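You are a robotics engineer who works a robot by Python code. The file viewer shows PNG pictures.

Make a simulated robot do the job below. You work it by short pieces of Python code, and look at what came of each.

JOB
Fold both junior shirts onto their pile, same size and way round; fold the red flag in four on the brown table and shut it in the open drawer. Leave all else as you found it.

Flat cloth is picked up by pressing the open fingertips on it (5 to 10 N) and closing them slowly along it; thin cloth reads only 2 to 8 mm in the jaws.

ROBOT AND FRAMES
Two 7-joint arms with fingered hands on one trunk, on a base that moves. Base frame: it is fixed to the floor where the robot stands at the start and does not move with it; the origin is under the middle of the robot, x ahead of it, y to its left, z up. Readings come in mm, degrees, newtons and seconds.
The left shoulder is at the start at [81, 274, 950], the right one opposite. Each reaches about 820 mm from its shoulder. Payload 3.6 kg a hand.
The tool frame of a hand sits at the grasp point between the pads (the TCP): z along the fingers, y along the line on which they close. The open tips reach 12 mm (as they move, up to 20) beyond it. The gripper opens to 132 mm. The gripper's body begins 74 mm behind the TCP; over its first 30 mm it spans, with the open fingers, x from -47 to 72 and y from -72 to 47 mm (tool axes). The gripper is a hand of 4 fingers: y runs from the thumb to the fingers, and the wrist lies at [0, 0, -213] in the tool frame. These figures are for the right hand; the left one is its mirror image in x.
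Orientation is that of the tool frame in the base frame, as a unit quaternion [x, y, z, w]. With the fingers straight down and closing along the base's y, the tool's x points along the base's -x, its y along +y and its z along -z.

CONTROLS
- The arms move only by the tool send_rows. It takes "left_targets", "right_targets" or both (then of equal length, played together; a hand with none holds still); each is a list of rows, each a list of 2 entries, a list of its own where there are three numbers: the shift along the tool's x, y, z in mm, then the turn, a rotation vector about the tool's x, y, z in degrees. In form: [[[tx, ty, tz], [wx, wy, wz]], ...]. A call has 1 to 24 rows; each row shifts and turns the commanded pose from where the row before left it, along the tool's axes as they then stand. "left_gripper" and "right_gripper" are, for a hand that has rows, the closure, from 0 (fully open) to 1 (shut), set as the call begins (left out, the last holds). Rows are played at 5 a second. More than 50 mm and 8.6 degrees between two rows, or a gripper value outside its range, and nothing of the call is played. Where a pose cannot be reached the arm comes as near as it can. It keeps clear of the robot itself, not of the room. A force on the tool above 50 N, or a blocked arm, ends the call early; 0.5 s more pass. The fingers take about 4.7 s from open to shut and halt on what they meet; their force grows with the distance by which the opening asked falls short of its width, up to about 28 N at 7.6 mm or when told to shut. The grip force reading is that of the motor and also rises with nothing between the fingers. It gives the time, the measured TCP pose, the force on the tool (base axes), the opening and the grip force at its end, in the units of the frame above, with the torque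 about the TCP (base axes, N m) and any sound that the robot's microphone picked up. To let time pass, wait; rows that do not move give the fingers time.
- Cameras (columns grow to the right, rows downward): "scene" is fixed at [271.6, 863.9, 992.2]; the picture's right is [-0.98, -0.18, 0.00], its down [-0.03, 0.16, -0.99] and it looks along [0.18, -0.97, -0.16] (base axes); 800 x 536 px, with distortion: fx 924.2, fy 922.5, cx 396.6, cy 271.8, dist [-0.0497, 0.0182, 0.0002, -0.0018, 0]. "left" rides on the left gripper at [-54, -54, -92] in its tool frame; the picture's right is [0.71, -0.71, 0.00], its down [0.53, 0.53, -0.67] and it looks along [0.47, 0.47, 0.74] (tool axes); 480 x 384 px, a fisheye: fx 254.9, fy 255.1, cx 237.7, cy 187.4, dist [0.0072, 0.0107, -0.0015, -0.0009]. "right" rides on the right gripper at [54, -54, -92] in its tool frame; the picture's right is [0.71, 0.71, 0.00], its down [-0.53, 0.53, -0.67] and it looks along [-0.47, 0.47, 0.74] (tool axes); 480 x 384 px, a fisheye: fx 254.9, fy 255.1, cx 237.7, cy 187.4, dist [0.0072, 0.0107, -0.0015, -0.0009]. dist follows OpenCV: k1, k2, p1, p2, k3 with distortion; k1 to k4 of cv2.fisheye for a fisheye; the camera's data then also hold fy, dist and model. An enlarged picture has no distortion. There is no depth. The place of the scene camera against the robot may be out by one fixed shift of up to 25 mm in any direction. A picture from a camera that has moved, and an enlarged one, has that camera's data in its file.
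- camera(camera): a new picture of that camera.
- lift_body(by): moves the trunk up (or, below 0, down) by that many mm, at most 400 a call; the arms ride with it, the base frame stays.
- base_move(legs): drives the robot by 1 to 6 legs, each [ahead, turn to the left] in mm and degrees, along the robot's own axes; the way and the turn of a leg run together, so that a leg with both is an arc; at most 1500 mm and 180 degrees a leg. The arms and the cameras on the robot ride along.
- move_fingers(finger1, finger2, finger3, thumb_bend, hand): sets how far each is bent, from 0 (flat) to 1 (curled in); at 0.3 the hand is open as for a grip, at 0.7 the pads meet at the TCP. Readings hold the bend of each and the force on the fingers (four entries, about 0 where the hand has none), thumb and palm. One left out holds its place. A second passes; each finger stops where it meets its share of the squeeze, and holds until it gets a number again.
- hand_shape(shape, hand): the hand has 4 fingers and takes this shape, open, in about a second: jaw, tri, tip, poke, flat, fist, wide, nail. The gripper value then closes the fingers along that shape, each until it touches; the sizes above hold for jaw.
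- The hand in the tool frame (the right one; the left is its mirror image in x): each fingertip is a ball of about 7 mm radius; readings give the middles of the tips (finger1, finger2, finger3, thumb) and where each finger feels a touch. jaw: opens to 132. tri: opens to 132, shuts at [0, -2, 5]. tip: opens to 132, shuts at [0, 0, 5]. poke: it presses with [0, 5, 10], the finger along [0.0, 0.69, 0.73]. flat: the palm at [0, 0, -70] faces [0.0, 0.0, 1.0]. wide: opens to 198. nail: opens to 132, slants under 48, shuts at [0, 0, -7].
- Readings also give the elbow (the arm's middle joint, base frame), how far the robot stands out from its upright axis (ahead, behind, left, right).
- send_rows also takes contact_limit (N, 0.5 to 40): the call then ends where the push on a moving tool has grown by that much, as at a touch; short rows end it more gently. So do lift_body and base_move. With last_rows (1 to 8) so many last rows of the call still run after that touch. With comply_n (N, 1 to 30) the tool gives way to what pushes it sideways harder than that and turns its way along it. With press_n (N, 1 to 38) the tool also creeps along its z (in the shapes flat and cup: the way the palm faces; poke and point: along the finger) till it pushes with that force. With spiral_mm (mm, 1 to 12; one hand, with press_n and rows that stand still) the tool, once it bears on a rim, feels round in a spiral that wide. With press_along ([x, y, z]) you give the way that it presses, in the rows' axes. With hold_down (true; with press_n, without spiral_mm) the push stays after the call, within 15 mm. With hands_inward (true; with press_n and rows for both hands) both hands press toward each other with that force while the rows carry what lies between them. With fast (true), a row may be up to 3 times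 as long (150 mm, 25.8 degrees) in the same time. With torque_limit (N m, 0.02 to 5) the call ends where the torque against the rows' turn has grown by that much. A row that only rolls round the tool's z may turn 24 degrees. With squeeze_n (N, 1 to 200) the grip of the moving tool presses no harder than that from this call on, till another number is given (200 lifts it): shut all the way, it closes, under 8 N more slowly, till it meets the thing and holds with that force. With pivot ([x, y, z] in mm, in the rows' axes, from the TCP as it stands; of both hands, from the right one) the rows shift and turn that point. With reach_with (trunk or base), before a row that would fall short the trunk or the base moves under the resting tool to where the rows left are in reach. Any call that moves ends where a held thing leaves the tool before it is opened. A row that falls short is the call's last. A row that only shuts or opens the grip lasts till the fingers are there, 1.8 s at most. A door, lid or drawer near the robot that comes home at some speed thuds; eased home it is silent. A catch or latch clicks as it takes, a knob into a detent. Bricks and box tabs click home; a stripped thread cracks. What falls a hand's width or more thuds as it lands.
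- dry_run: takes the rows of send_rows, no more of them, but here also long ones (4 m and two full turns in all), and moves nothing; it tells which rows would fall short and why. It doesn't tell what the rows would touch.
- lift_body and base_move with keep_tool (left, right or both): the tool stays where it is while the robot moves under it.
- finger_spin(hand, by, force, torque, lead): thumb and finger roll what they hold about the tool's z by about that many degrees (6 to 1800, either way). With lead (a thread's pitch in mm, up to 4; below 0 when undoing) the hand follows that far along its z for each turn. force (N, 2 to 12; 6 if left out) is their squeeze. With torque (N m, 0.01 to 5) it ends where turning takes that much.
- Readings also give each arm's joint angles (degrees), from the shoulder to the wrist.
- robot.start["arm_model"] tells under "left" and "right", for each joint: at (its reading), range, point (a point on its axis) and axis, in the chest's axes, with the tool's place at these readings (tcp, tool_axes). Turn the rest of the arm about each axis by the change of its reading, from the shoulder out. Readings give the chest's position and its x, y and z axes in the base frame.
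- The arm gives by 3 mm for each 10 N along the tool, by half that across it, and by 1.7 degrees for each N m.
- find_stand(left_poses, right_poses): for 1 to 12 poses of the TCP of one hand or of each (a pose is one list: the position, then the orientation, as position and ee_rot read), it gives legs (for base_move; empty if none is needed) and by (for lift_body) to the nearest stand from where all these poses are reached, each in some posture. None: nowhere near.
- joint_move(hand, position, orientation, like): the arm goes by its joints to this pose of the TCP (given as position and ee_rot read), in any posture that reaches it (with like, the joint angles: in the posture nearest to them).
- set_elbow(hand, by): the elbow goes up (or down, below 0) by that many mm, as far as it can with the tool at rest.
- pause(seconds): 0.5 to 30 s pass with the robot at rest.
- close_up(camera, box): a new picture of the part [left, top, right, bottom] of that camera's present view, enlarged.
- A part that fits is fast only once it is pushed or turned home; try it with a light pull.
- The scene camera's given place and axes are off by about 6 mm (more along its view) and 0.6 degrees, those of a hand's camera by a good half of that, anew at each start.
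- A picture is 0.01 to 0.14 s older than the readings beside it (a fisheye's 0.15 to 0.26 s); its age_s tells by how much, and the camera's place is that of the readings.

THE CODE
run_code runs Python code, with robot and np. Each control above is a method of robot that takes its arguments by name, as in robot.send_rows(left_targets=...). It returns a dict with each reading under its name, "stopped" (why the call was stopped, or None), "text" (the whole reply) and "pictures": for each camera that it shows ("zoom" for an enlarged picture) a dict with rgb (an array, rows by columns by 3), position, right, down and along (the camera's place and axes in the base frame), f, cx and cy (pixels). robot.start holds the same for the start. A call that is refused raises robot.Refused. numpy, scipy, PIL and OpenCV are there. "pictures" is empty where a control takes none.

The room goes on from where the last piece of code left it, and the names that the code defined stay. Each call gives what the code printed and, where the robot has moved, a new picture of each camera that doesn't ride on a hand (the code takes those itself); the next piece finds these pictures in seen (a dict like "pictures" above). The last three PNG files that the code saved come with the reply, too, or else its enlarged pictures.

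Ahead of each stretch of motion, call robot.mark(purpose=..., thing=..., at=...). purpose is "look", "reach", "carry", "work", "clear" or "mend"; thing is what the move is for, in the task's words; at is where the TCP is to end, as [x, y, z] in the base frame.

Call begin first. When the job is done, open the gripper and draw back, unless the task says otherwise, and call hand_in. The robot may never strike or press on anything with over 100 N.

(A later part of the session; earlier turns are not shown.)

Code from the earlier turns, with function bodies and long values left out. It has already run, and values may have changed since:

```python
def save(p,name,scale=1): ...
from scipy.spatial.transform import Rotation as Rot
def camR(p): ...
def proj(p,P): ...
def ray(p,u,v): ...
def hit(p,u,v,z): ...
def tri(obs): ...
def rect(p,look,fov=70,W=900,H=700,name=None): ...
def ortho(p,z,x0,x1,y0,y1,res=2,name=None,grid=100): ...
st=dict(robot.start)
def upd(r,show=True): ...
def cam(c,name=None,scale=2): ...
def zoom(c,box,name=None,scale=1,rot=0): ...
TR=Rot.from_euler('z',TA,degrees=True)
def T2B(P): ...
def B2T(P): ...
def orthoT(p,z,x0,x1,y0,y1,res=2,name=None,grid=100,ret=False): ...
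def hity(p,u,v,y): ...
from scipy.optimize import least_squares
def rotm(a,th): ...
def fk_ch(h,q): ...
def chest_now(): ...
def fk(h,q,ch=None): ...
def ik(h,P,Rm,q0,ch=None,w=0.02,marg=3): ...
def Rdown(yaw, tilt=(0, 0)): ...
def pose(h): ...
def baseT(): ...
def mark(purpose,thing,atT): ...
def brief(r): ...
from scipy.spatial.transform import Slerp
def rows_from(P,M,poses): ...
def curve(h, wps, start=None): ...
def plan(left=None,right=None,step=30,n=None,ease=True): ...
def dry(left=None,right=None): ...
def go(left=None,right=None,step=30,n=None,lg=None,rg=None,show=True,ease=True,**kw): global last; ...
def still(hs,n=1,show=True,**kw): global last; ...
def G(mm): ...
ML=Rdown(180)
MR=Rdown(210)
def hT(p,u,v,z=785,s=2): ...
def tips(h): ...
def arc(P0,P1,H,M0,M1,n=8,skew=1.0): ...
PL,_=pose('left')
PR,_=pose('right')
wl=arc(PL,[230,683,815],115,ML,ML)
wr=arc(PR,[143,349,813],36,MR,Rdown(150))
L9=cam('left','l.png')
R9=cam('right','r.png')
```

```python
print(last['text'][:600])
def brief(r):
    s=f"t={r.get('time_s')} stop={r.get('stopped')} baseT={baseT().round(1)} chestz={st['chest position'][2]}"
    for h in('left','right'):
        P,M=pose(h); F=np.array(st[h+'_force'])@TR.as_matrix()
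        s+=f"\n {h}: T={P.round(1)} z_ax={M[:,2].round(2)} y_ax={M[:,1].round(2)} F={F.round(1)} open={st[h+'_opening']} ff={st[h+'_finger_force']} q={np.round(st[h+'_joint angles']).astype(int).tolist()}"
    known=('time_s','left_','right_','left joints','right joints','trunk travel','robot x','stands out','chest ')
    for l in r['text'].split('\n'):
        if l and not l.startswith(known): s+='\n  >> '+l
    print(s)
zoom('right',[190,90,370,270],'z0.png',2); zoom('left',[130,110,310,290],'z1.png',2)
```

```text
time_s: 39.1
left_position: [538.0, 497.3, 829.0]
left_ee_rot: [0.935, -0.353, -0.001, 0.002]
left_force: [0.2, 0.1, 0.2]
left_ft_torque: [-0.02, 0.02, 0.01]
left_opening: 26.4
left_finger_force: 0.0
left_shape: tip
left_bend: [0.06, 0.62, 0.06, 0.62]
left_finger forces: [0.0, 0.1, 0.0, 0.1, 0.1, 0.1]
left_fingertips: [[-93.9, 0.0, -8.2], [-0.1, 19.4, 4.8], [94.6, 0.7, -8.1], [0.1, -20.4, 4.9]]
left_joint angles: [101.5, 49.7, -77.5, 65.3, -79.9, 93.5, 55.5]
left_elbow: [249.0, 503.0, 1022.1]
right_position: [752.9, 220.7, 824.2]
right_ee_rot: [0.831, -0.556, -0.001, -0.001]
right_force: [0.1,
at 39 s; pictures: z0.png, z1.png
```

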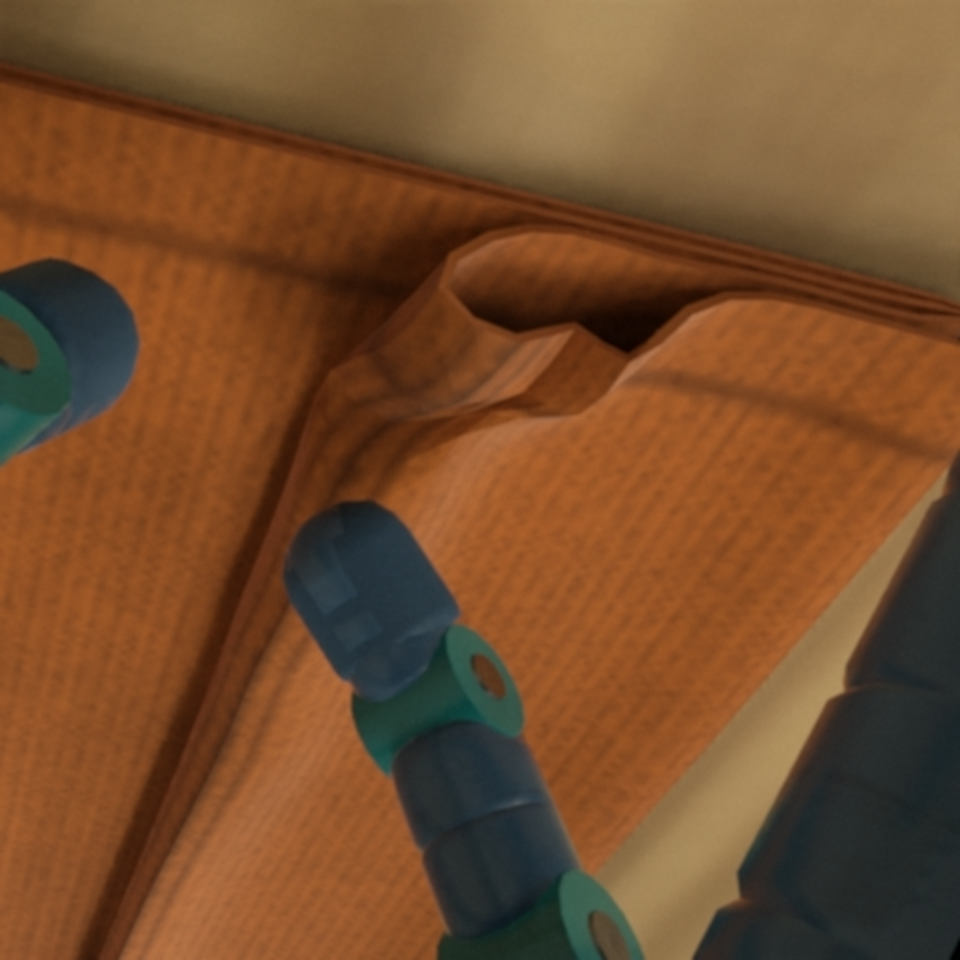

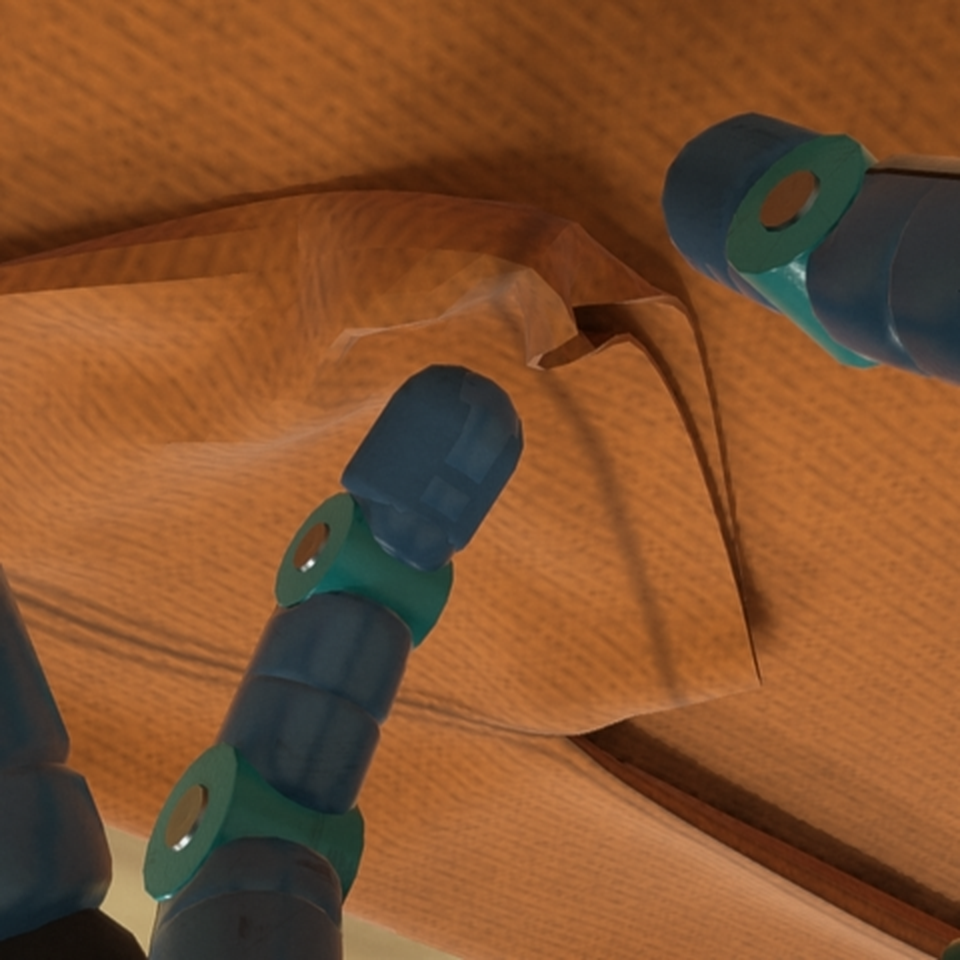

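```python
S=seen['scene']
def toRobot(PB):
    x,y,a=st['robot x, y, heading']; return (np.asarray(PB)-[x,y,0])@Rot.from_euler('z',a,degrees=True).as_matrix()
def sym(p,uvL,uvR):
    # a pair of points mirrored about the robot's middle plane
    def f(s):
        A=toRobot(p['position']+s[0]*ray(p,*uvL));B=toRobot(p['position']+s[1]*ray(p,*uvR)); return [A[0]-B[0],A[1]+B[1],A[2]-B[2]]
    s=least_squares(f,[700,900]); return toRobot(p['position']+s.x[0]*ray(p,*uvL)),s.fun
print(sym(S,(700,468),(510,368)))
print(sym(S,(672,432),(548,358)))
print(sym(S,(652,218),(490,193)))
zoom('scene',[440,250,800,536],'z0.png',1.5)
zoom('left',[0,230,130,384],'z1.png',2,180)
```

```text
(array([123.98, 156.69, 735.35]), array([-0.83,  0.  ,  1.41]))
(array([112.9 , 106.31, 746.18]), array([ 5.04,  0.08, -9.46]))
(array([162.11, 134.84, 923.94]), array([-0.2 ,  0.  ,  1.17]))
at 39 s; pictures: z0.png, z1.png
```

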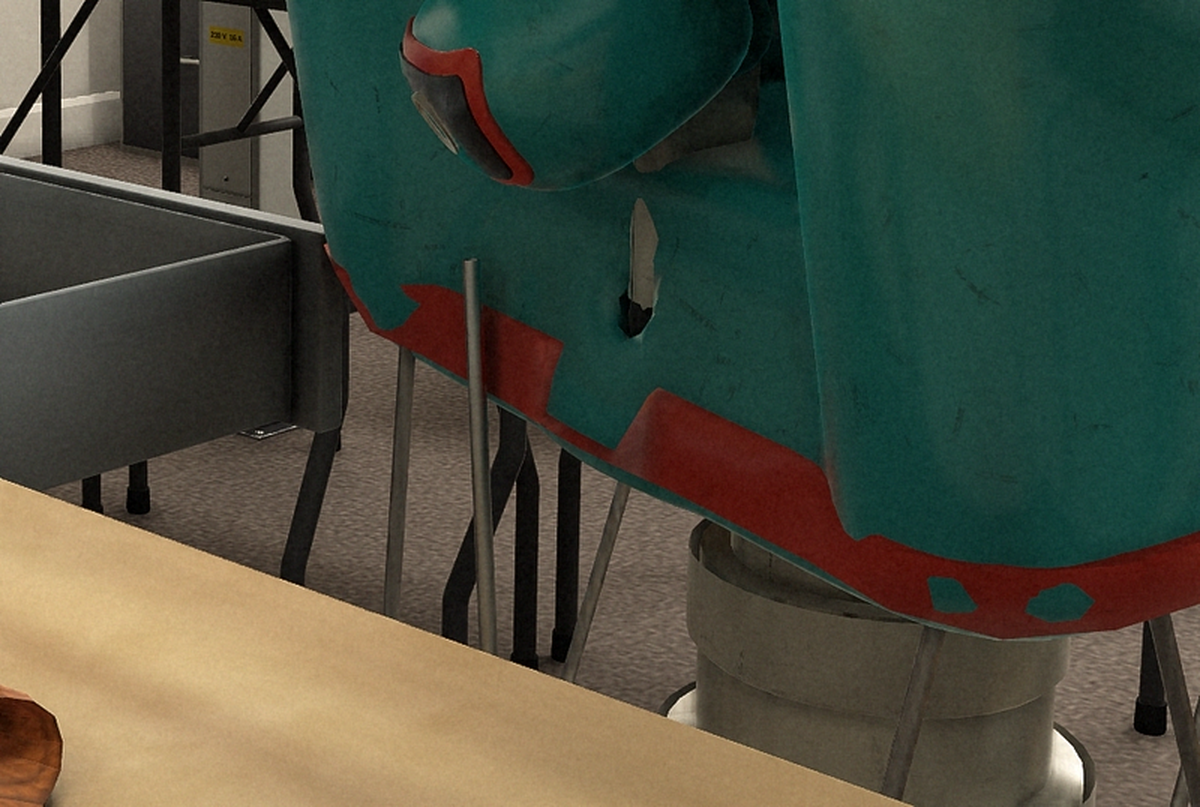

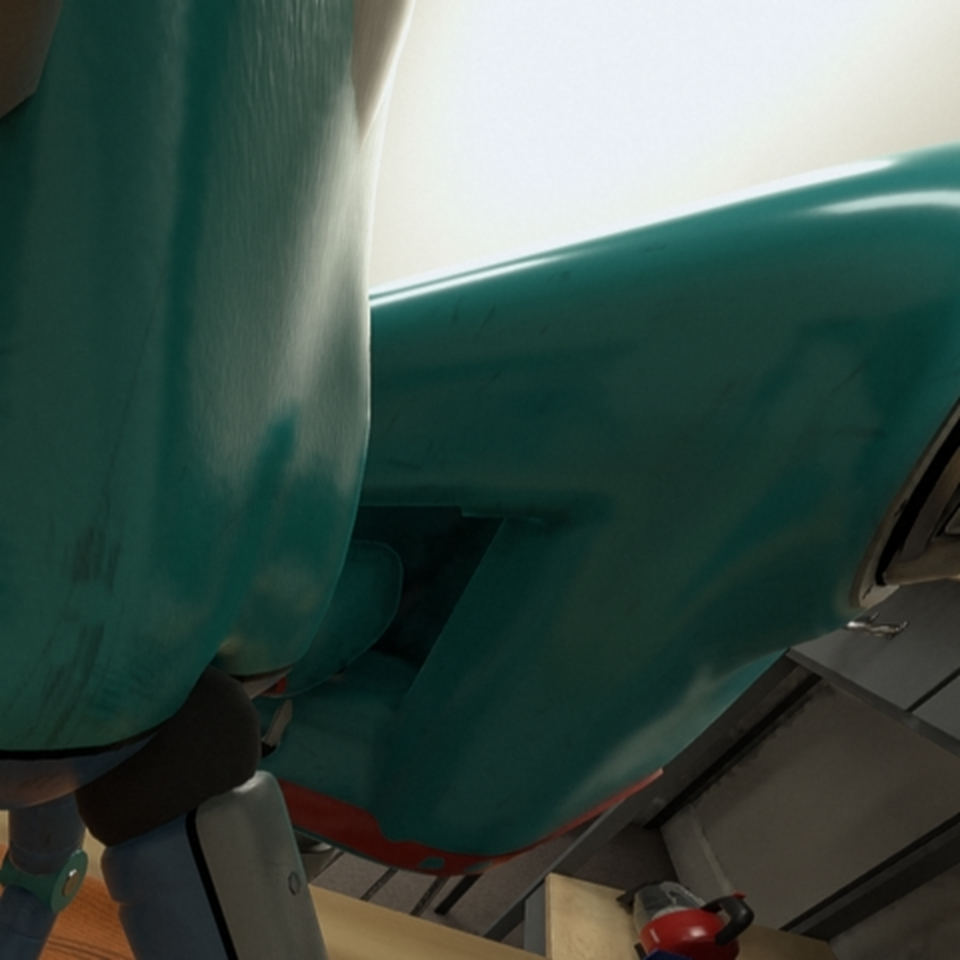

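```python
mark('reach','orange junior shirt, far sleeve and hem corner',[459,680,900])
r=go(left=[([290,610,900],Rdown(168))],right=[([160,290,900],Rdown(140))],step=30,lg=G(33),rg=G(33))
r=upd(robot.base_move(legs=[[70,31],[95,-19]]))
L11=cam('left','l.png');R11=cam('right','r.png')
```

```text
t=40.4 stop=None baseT=[-367.9  683.7  -22.1] chestz=947.5
 left: T=[290.3 610.4 900. ] z_ax=[ 0. -0. -1.] y_ax=[-0.98  0.21 -0.01] F=[0.1 0.1 0.2] open=32.8 ff=0.1 q=[112, 33, -78, 39, -79, 101, 40]
 right: T=[160.2 289.9 900.5] z_ax=[ 0.  0. -1.] y_ax=[-0.77  0.64 -0.  ] F=[ 0.3 -0.3 -0.4] open=31.9 ff=0.0 q=[111, 32, -73, 38, -83, 103, 49]
t=44.0 stop=None baseT=[-201.9  668.4  -10.2] chestz=947.4
 left: T=[455.2 732.7 900.1] z_ax=[ 0.01 -0.   -1.  ] y_ax=[-1.    0.   -0.01] F=[ 0.2  0.  -0.1] open=32.8 ff=0.0 q=[112, 33, -78, 40, -79, 101, 41]
 right: T=[394.2 391.8 900.5] z_ax=[ 0.  0. -1.] y_ax=[-0.88  0.47 -0.  ] F=[-0.   0.4 -0.3] open=31.9 ff=0.1 q=[111, 32, -73, 38, -83, 103, 49]
at 44 s; pictures: scene, l.png, r.png
```

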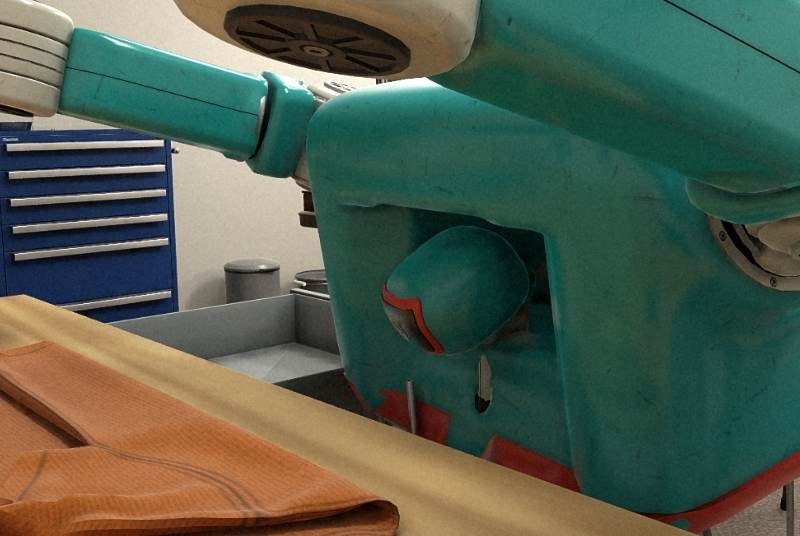

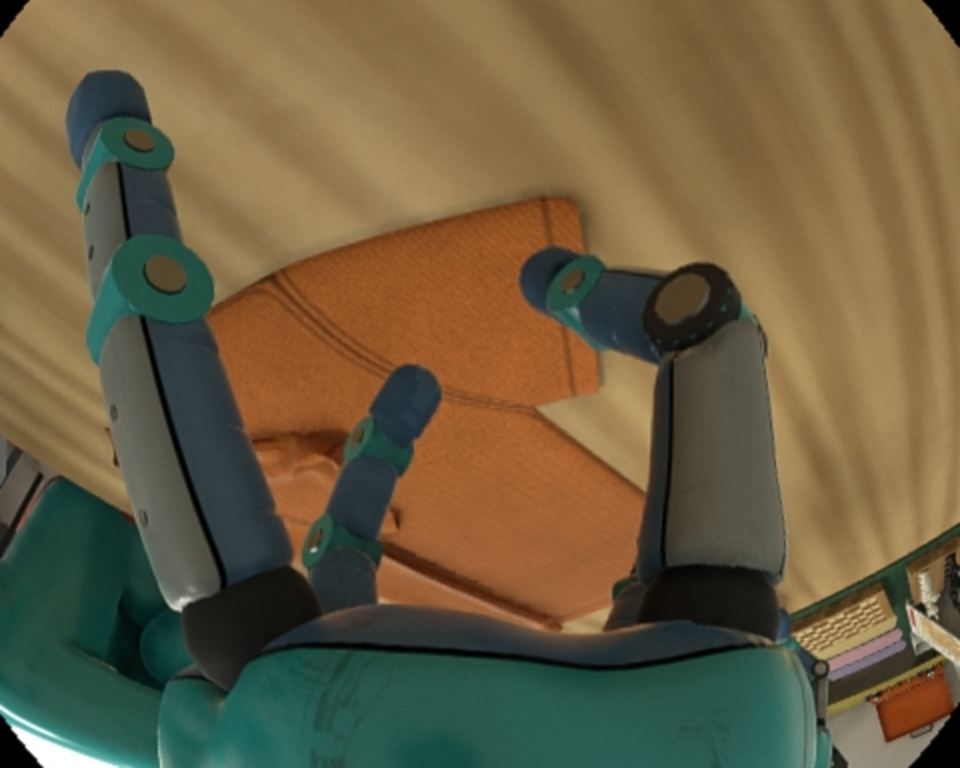

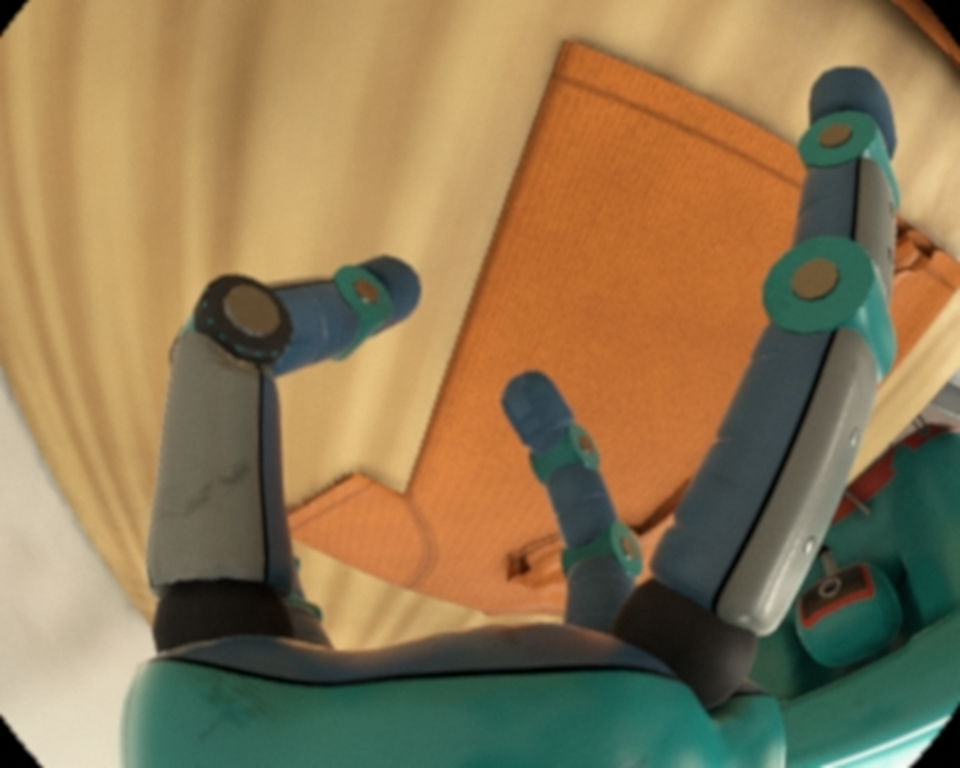

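```python
print('sleeve',hT(L11,576,198,787),hT(L11,599,390,787),'armpit',hT(L11,537,406),'shoulder',hT(L11,273,273))
print('hem far',hT(R11,566,40),'armpit',hT(R11,405,496),'hem crease',hT(R11,958,268,788))
a=orthoT(L11,786,50,550,250,850,0.75,'o0.png',50); b=orthoT(R11,786,50,550,250,850,0.75,'o1.png',50)
dry(left=[([462,683,850],ML),([462,683,796],ML)],right=[([363,340,850],Rdown(155)),([363,340,796],Rdown(155))])
```

```text
sleeve [482.7 698.  787. ] [420.8 598.9 787. ] armpit [386.4 613.1 785. ] shoulder [357.  773.4 785. ]
hem far [378.9 324.2 785. ] armpit [377.9 624.3 785. ] hem crease [104.4 325.1 788. ]
every row is in reach
left fingertips at the last pose, as now bent (base frame): [[568.0, 693.0, 804.0], [629.0, 617.0, 791.0], [718.0, 578.0, 804.0], [657.0, 654.0, 791.0]]
right fingertips at the last pose, as now bent (base frame): [[900.0, 264.0, 806.0], [835.0, 338.0, 791.0], [811.0, 434.0, 806.0], [876.0, 359.0, 791.0]]
at 44 s; pictures: scene, o0.png, o1.png
```

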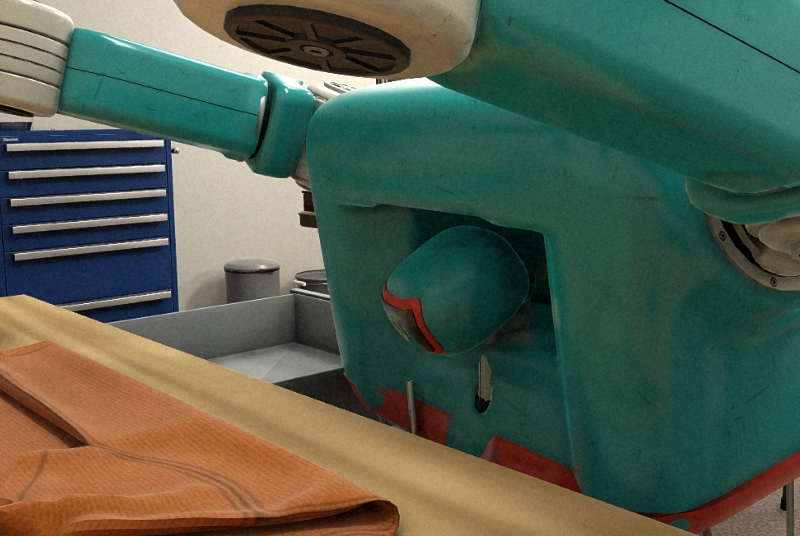

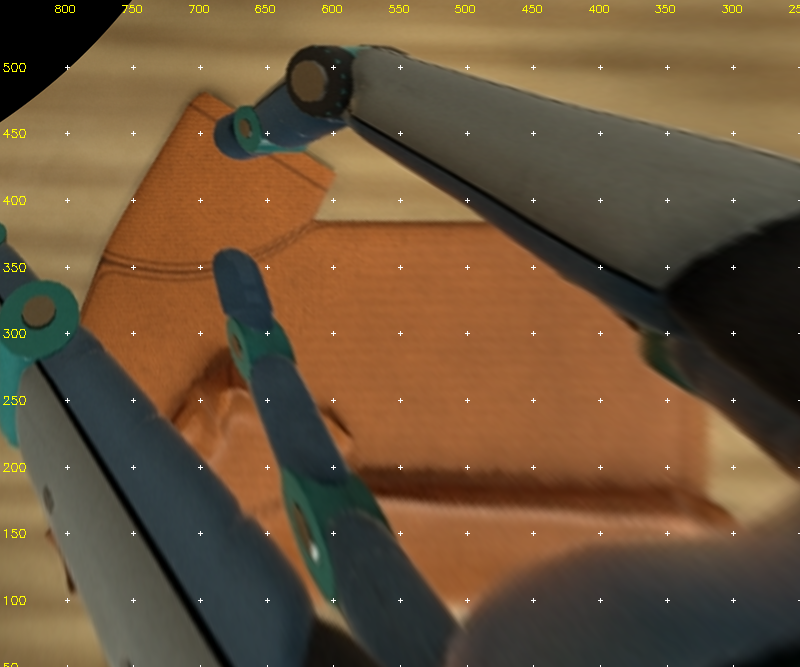

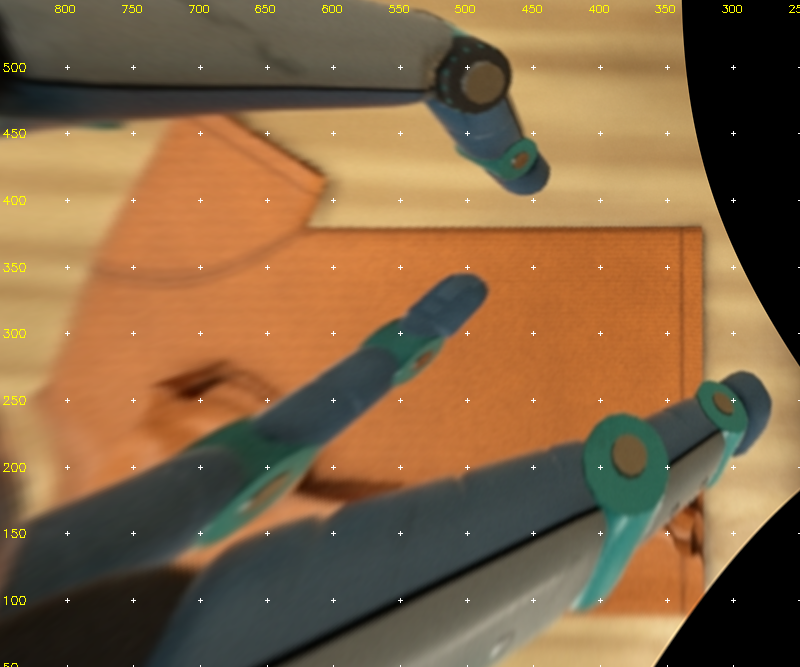

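```python
def pinch(hs,force=7,nset=5,nclose=7,show=True):
    still(hs,nset,show=False,press_n=force-1)
    zz={h:pose(h)[0][2] for h in hs}
    r=still(hs,nclose,show=show,press_n=force,**{h+'_gripper':1 for h in hs})
    print('touch z',zz,{h:st[h+'_fingertips'] for h in hs}); return r
MR=Rdown(170)
r=go(left=[([463,690,850],ML),([464,688,804],ML)],right=[([370,352,850],MR),([369,350,805],MR)],step=25)
pinch(['left','right'])
L12=cam('left','l.png');R12=cam('right','r.png')
```

```text
t=45.7 stop=None baseT=[-201.9  668.5  -10.2] chestz=947.5
 left: T=[463.6 688.  804. ] z_ax=[ 0.  0. -1.] y_ax=[-1.  0. -0.] F=[0.1 0.1 0.2] open=32.8 ff=0.0 q=[105, 23, -80, 31, -81, 93, 40]
 right: T=[368.7 350.4 804.9] z_ax=[ 0.  0. -1.] y_ax=[-0.99  0.17 -0.  ] F=[0. 0. 0.] open=31.9 ff=0.1 q=[98, 44, -73, 61, -85, 94, 38]
t=50.7 stop=None baseT=[-201.9  668.4  -10.2] chestz=947.4
 left: T=[463.1 687.5 794.2] z_ax=[ 0. -0. -1.] y_ax=[-1.  0. -0.] F=[-0.1  0.3  6.3] open=0.0 ff=27.9 q=[104, 23, -80, 31, -82, 92, 40]
 right: T=[367.7 350.  795.8] z_ax=[ 0. -0. -1.] y_ax=[-0.99  0.17 -0.  ] F=[-1.4 -0.1  6.6] open=0.0 ff=28.1 q=[97, 44, -74, 62, -85, 93, 38]
touch z {'left': np.float64(793.9000000000002), 'right': np.float64(796.6000000000003)} {'left': [[-76.8, 0.2, 2.8], [-0.1, 8.8, 3.4], [75.1, 0.2, 3.5], [0.3, -3.4, 5.5]], 'right': [[76.7, 0.3, 4.7], [0.2, 3.3, 1.3], [-75.0, -0.1, 4.3], [0.3, -1.1, 4.5]]}
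at 51 s; pictures: scene, l.png, r.png
```

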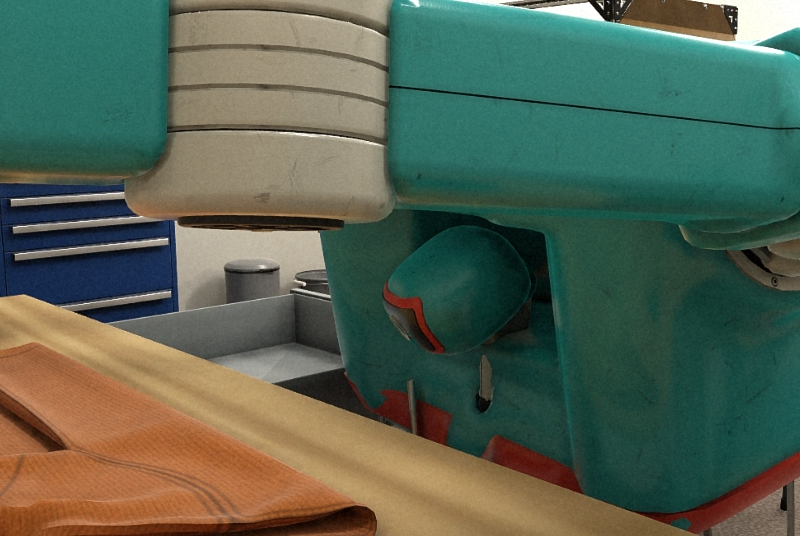

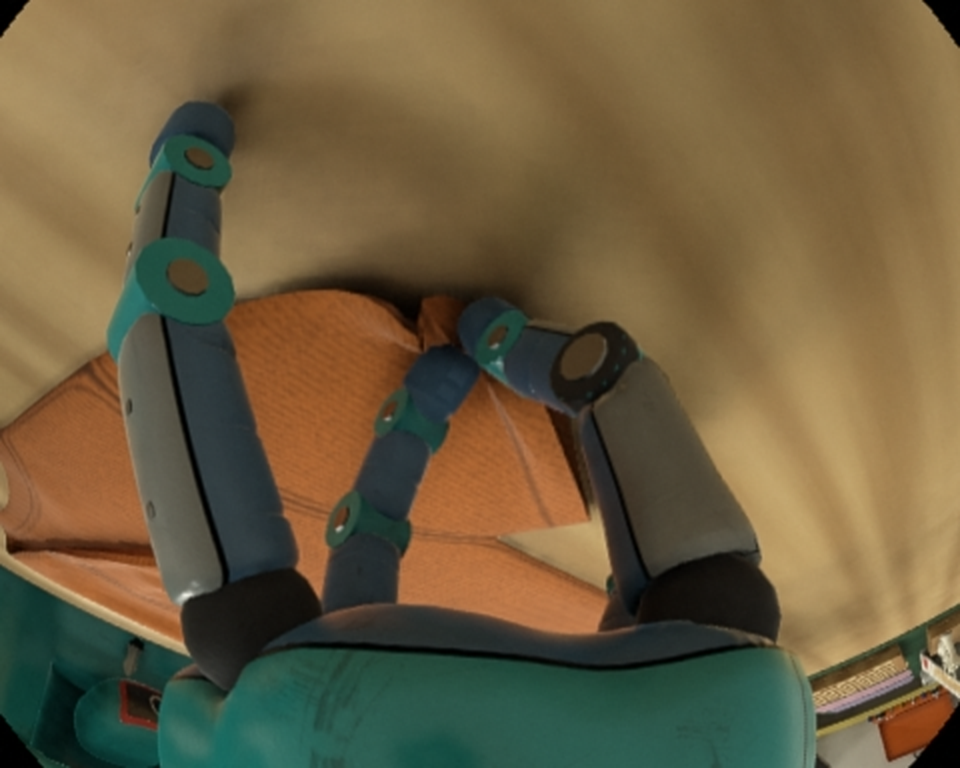

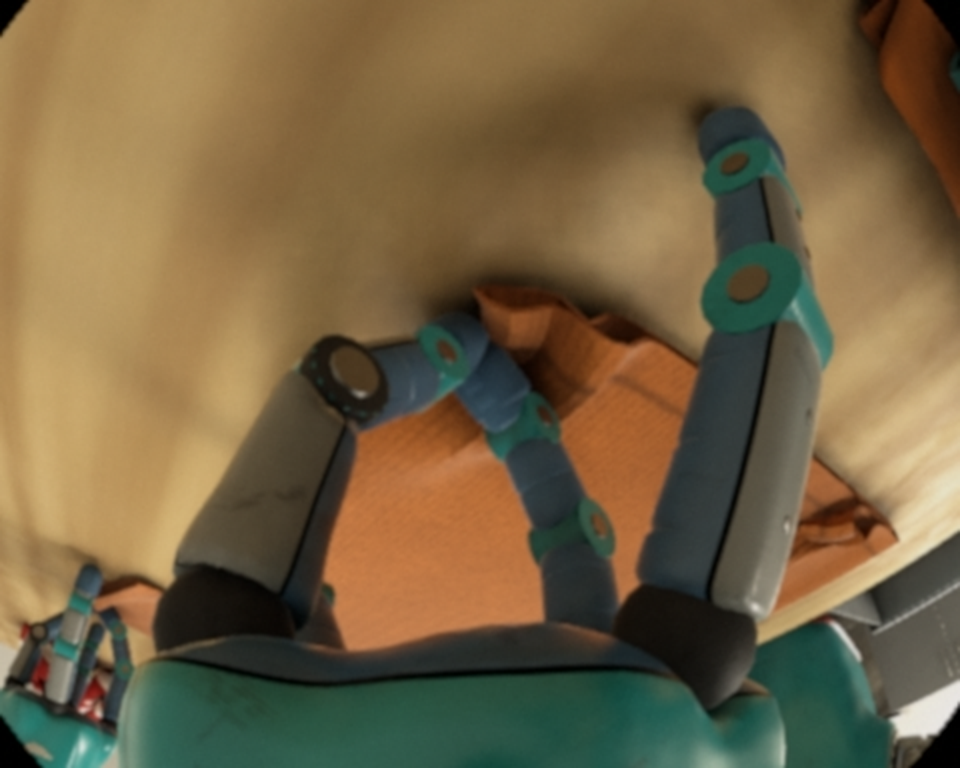

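```python
zoom('right',[200,120,330,250],'z0.png',2); zoom('left',[170,120,290,240],'z1.png',2)
print([l for l in last['text'].split('\n') if 'finger' in l or 'touch' in l])
```

```text
['left_finger_force: 27.9', 'left_finger forces: [0.0, 0.0, 0.1, 0.0, 0.1, 0.0]', 'left_fingertips: [[-76.8, 0.2, 2.8], [-0.1, 8.8, 3.4], [75.1, 0.2, 3.5], [0.3, -3.4, 5.5]]', 'right_finger_force: 28.1', 'right_finger forces: [0.0, 0.0, 0.0, 0.0, 0.0, 0.1]', 'right_fingertips: [[76.7, 0.3, 4.7], [0.2, 3.3, 1.3], [-75.0, -0.1, 4.3], [0.3, -1.1, 4.5]]']
at 55 s; pictures: z0.png, z1.png
```

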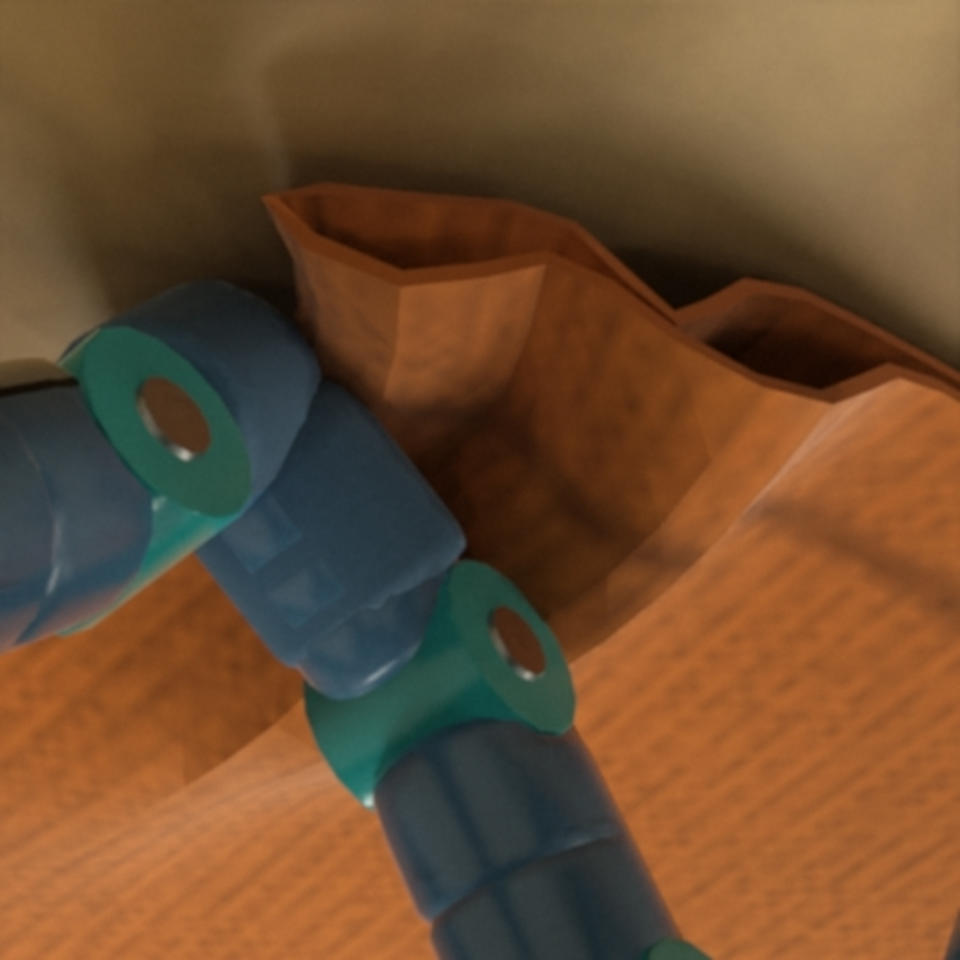

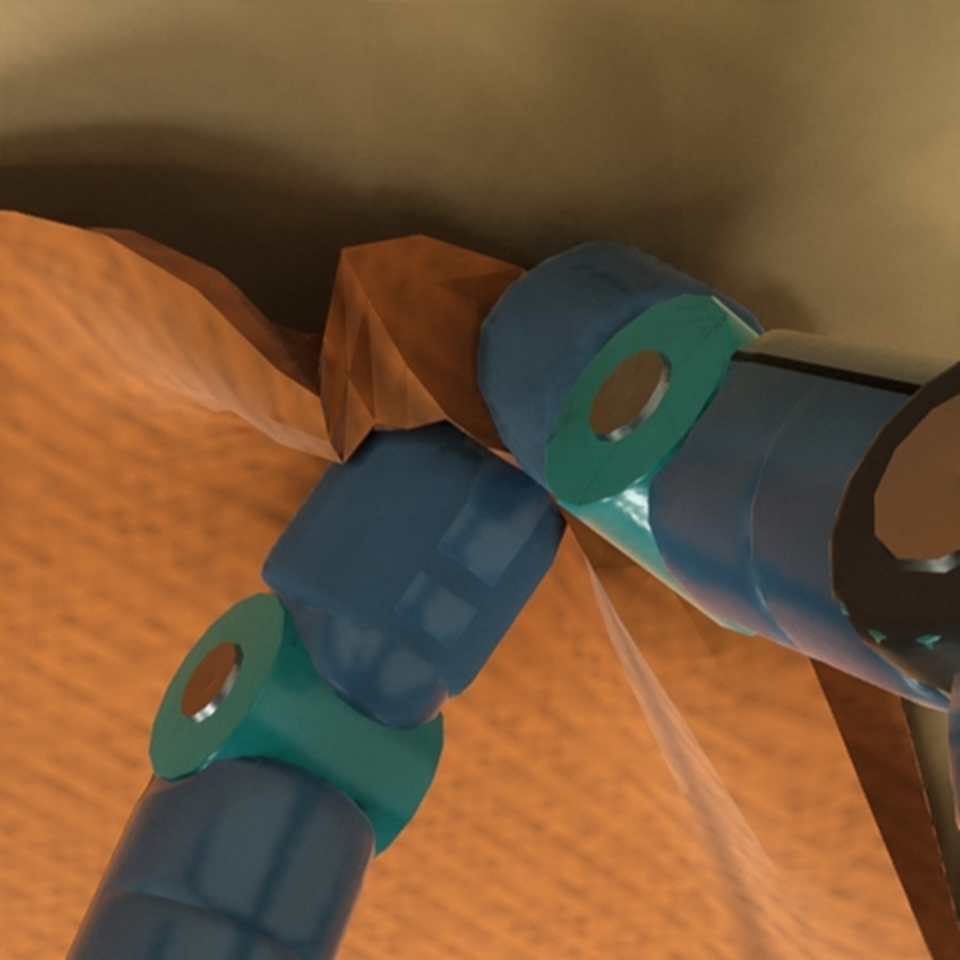

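```python
mark('work','orange junior shirt, fold far side',[180,688,815])
r=go(left=[([457,688,835],ML)],right=[([364,350,820],MR)],step=15)
L13=cam('left','l.png');R13=cam('right','r.png')
print(st['right_fingertips'],st['left_fingertips'])
```

```text
t=56.5 stop=None baseT=[-201.9  668.4  -10.2] chestz=947.4
 left: T=[457.7 687.7 831. ] z_ax=[ 0.  0. -1.] y_ax=[-1.  0.  0.] F=[-0.2 -0.1 -0.2] open=0.0 ff=27.9 q=[107, 25, -79, 33, -81, 95, 41]
 right: T=[365.4 350.  816.3] z_ax=[-0.  0. -1.] y_ax=[-0.98  0.17  0.  ] F=[ 0.3 -0.  -0.5] open=0.0 ff=19.9 q=[99, 44, -73, 62, -84, 95, 38]
[[76.7, 0.3, 4.7], [0.2, 3.3, 1.3], [-75.0, -0.1, 4.3], [-0.5, -2.2, 5.4]] [[-75.9, 0.0, 3.1], [-0.1, 8.8, 3.4], [75.1, 0.2, 3.5], [0.3, -3.4, 5.5]]
at 57 s; pictures: scene, l.png, r.png
```

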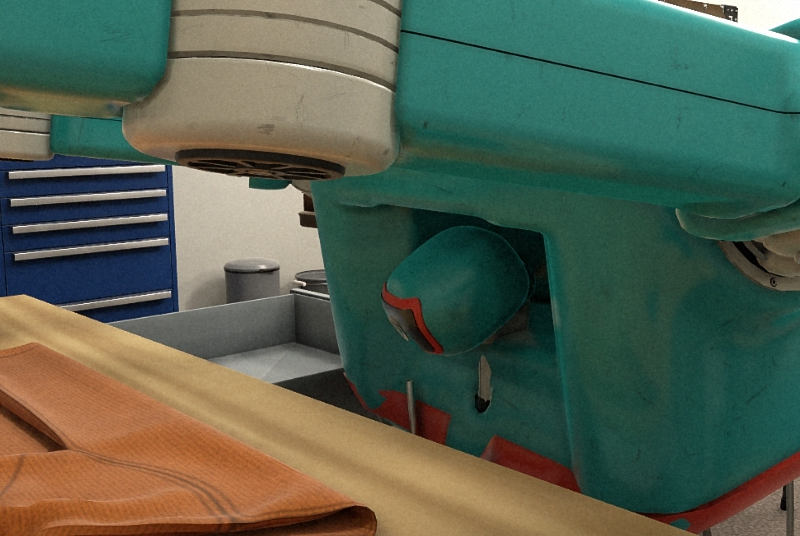

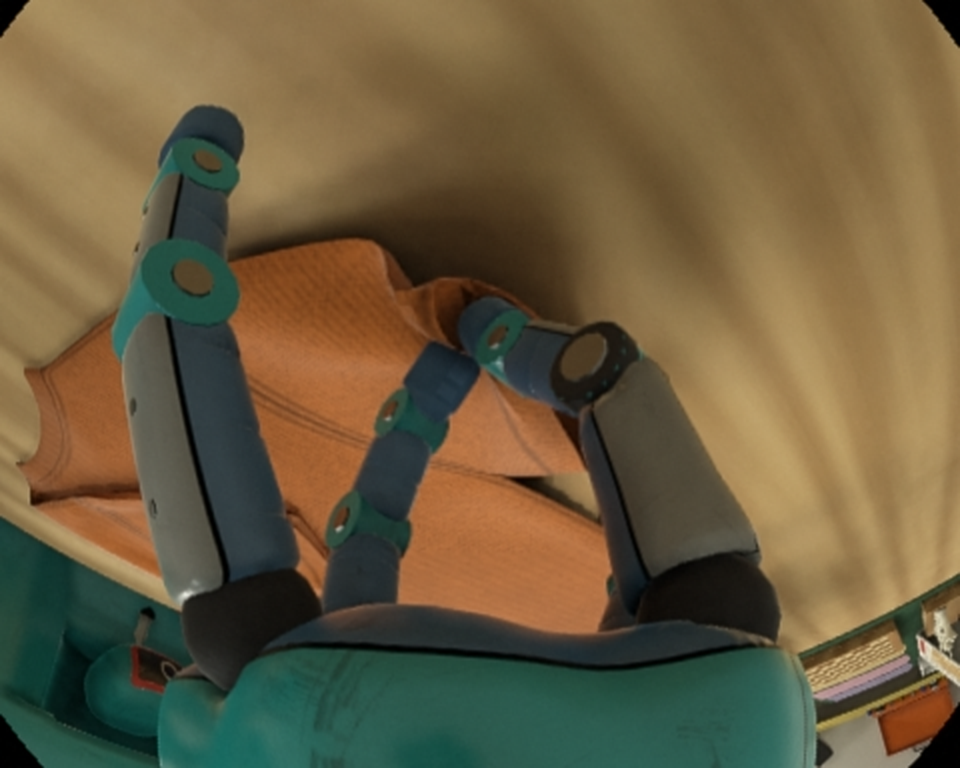

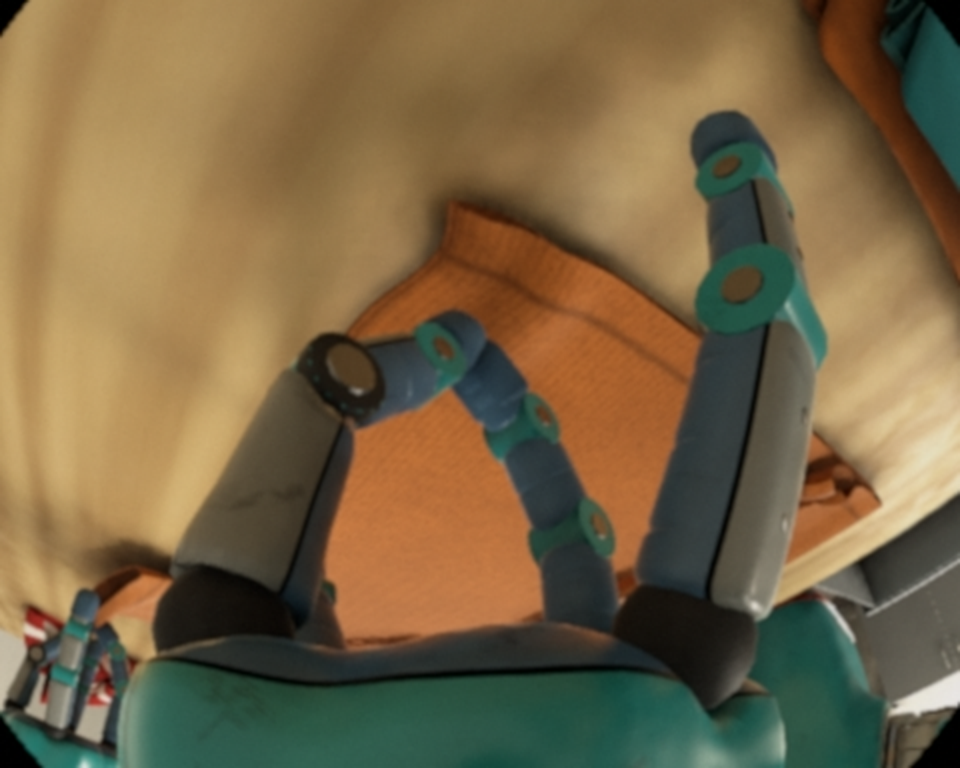

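```python
def gap(h):
    t=np.array(st[h+'_fingertips']); return round(float(t[1,1]-t[3,1]),1)
print(hT(R13,449,201,787),hT(R13,440,252,787),hT(R13,350,333,787),'crease',hT(R13,881,502,788),hT(L13,30,502,790))
c=hT(R13,440,252,787)
mark('mend','orange junior shirt, far hem corner',[c[0]-17,346,797])
MR=Rdown(165)
still(['right'],1,show=False,right_gripper=G(44))
go(right=[([c[0]-17,346,805],MR)],step=10)
pinch(['right'],force=7)
print(gap('right'))
R14=cam('right','r.png')
```

```text
[385.7 333.5 787. ] [379.5 347.2 787. ] [387.5 385.9 787. ] crease [ 93.1 323.8 788. ] [121.7 795.7 790. ]
t=59.4 stop=None baseT=[-201.9  668.4  -10.2] chestz=947.5
 left: T=[457.5 688.1 830.8] z_ax=[ 0.  0. -1.] y_ax=[-1.  0.  0.] F=[-0.2  0.1 -0.2] open=0.0 ff=27.7 q=[107, 25, -79, 34, -81, 95, 41]
 right: T=[362.7 345.8 804.8] z_ax=[ 0.01 -0.01 -1.  ] y_ax=[-0.96  0.26 -0.01] F=[ 0.4  0.3 -0.3] open=44.4 ff=0.0 q=[98, 46, -73, 64, -85, 93, 45]
t=64.9 stop=None baseT=[-201.9  668.4  -10.2] chestz=947.5
 left: T=[457.2 688.3 830.9] z_ax=[ 0.  0. -1.] y_ax=[-1.  0.  0.] F=[-0.3  0.2 -0.1] open=0.0 ff=28.3 q=[107, 25, -79, 34, -81, 95, 41]
 right: T=[362.7 346.  795.8] z_ax=[ 0.01 -0.   -1.  ] y_ax=[-0.96  0.26 -0.01] F=[1.4 0.1 6.5] open=4.1 ff=27.6 q=[97, 45, -74, 64, -85, 92, 45]
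touch z {'right': np.float64(796.9000000000002)} {'right': [[76.2, -0.8, 3.7], [-0.6, 12.1, 3.0], [-80.7, -0.4, 1.7], [-0.3, -1.2, 5.0]]}
13.3
at 65 s; pictures: scene, r.png
```

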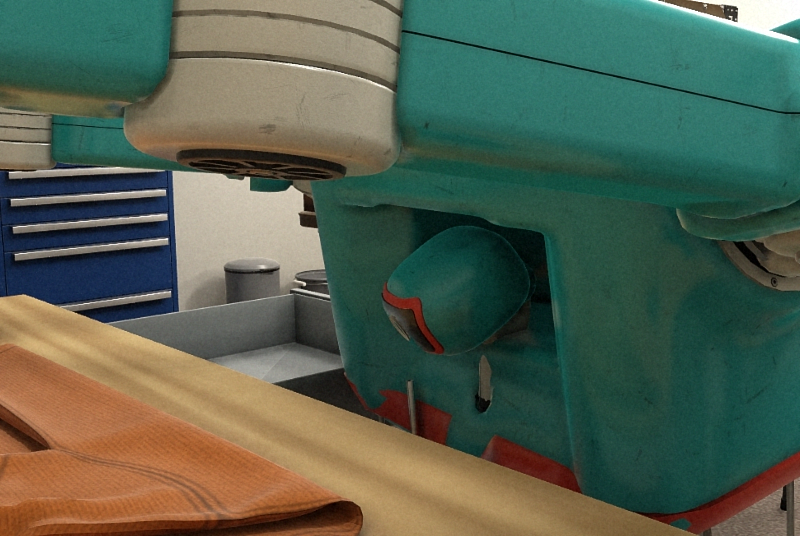

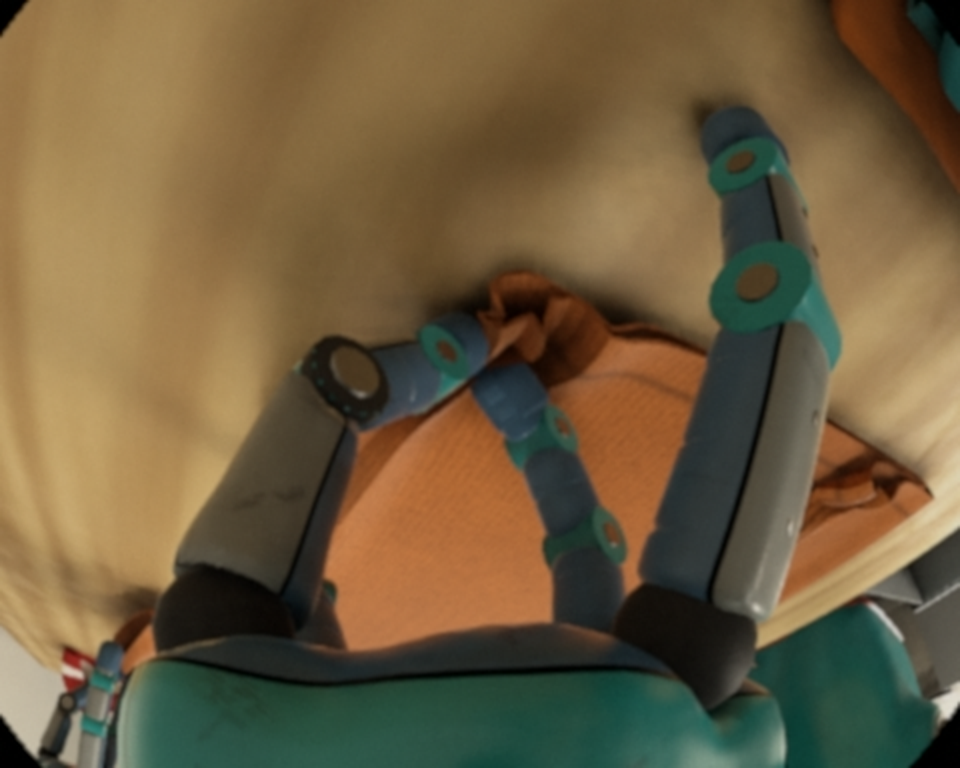

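```python
S=seen['scene']
for a,b in [((45,341),(8,344)),((399,520),(362,518))]: print(hT(S,*a,790,1),hT(S,*b,790,1))
print(hT(R14,932,494,788),hT(R14,760,615,788))
L14=cam('left','l.png')
zoom('left',[0,160,130,290],'z0.png',2)
```

```text
[ 97.6 272.  790. ] [128.  260.9 790. ]
[116.2 785.7 790. ] [128.8 771.1 790. ]
[110.7 313.1 788. ] [ 95.  447.3 788. ]
at 69 s; pictures: l.png, z0.png
```

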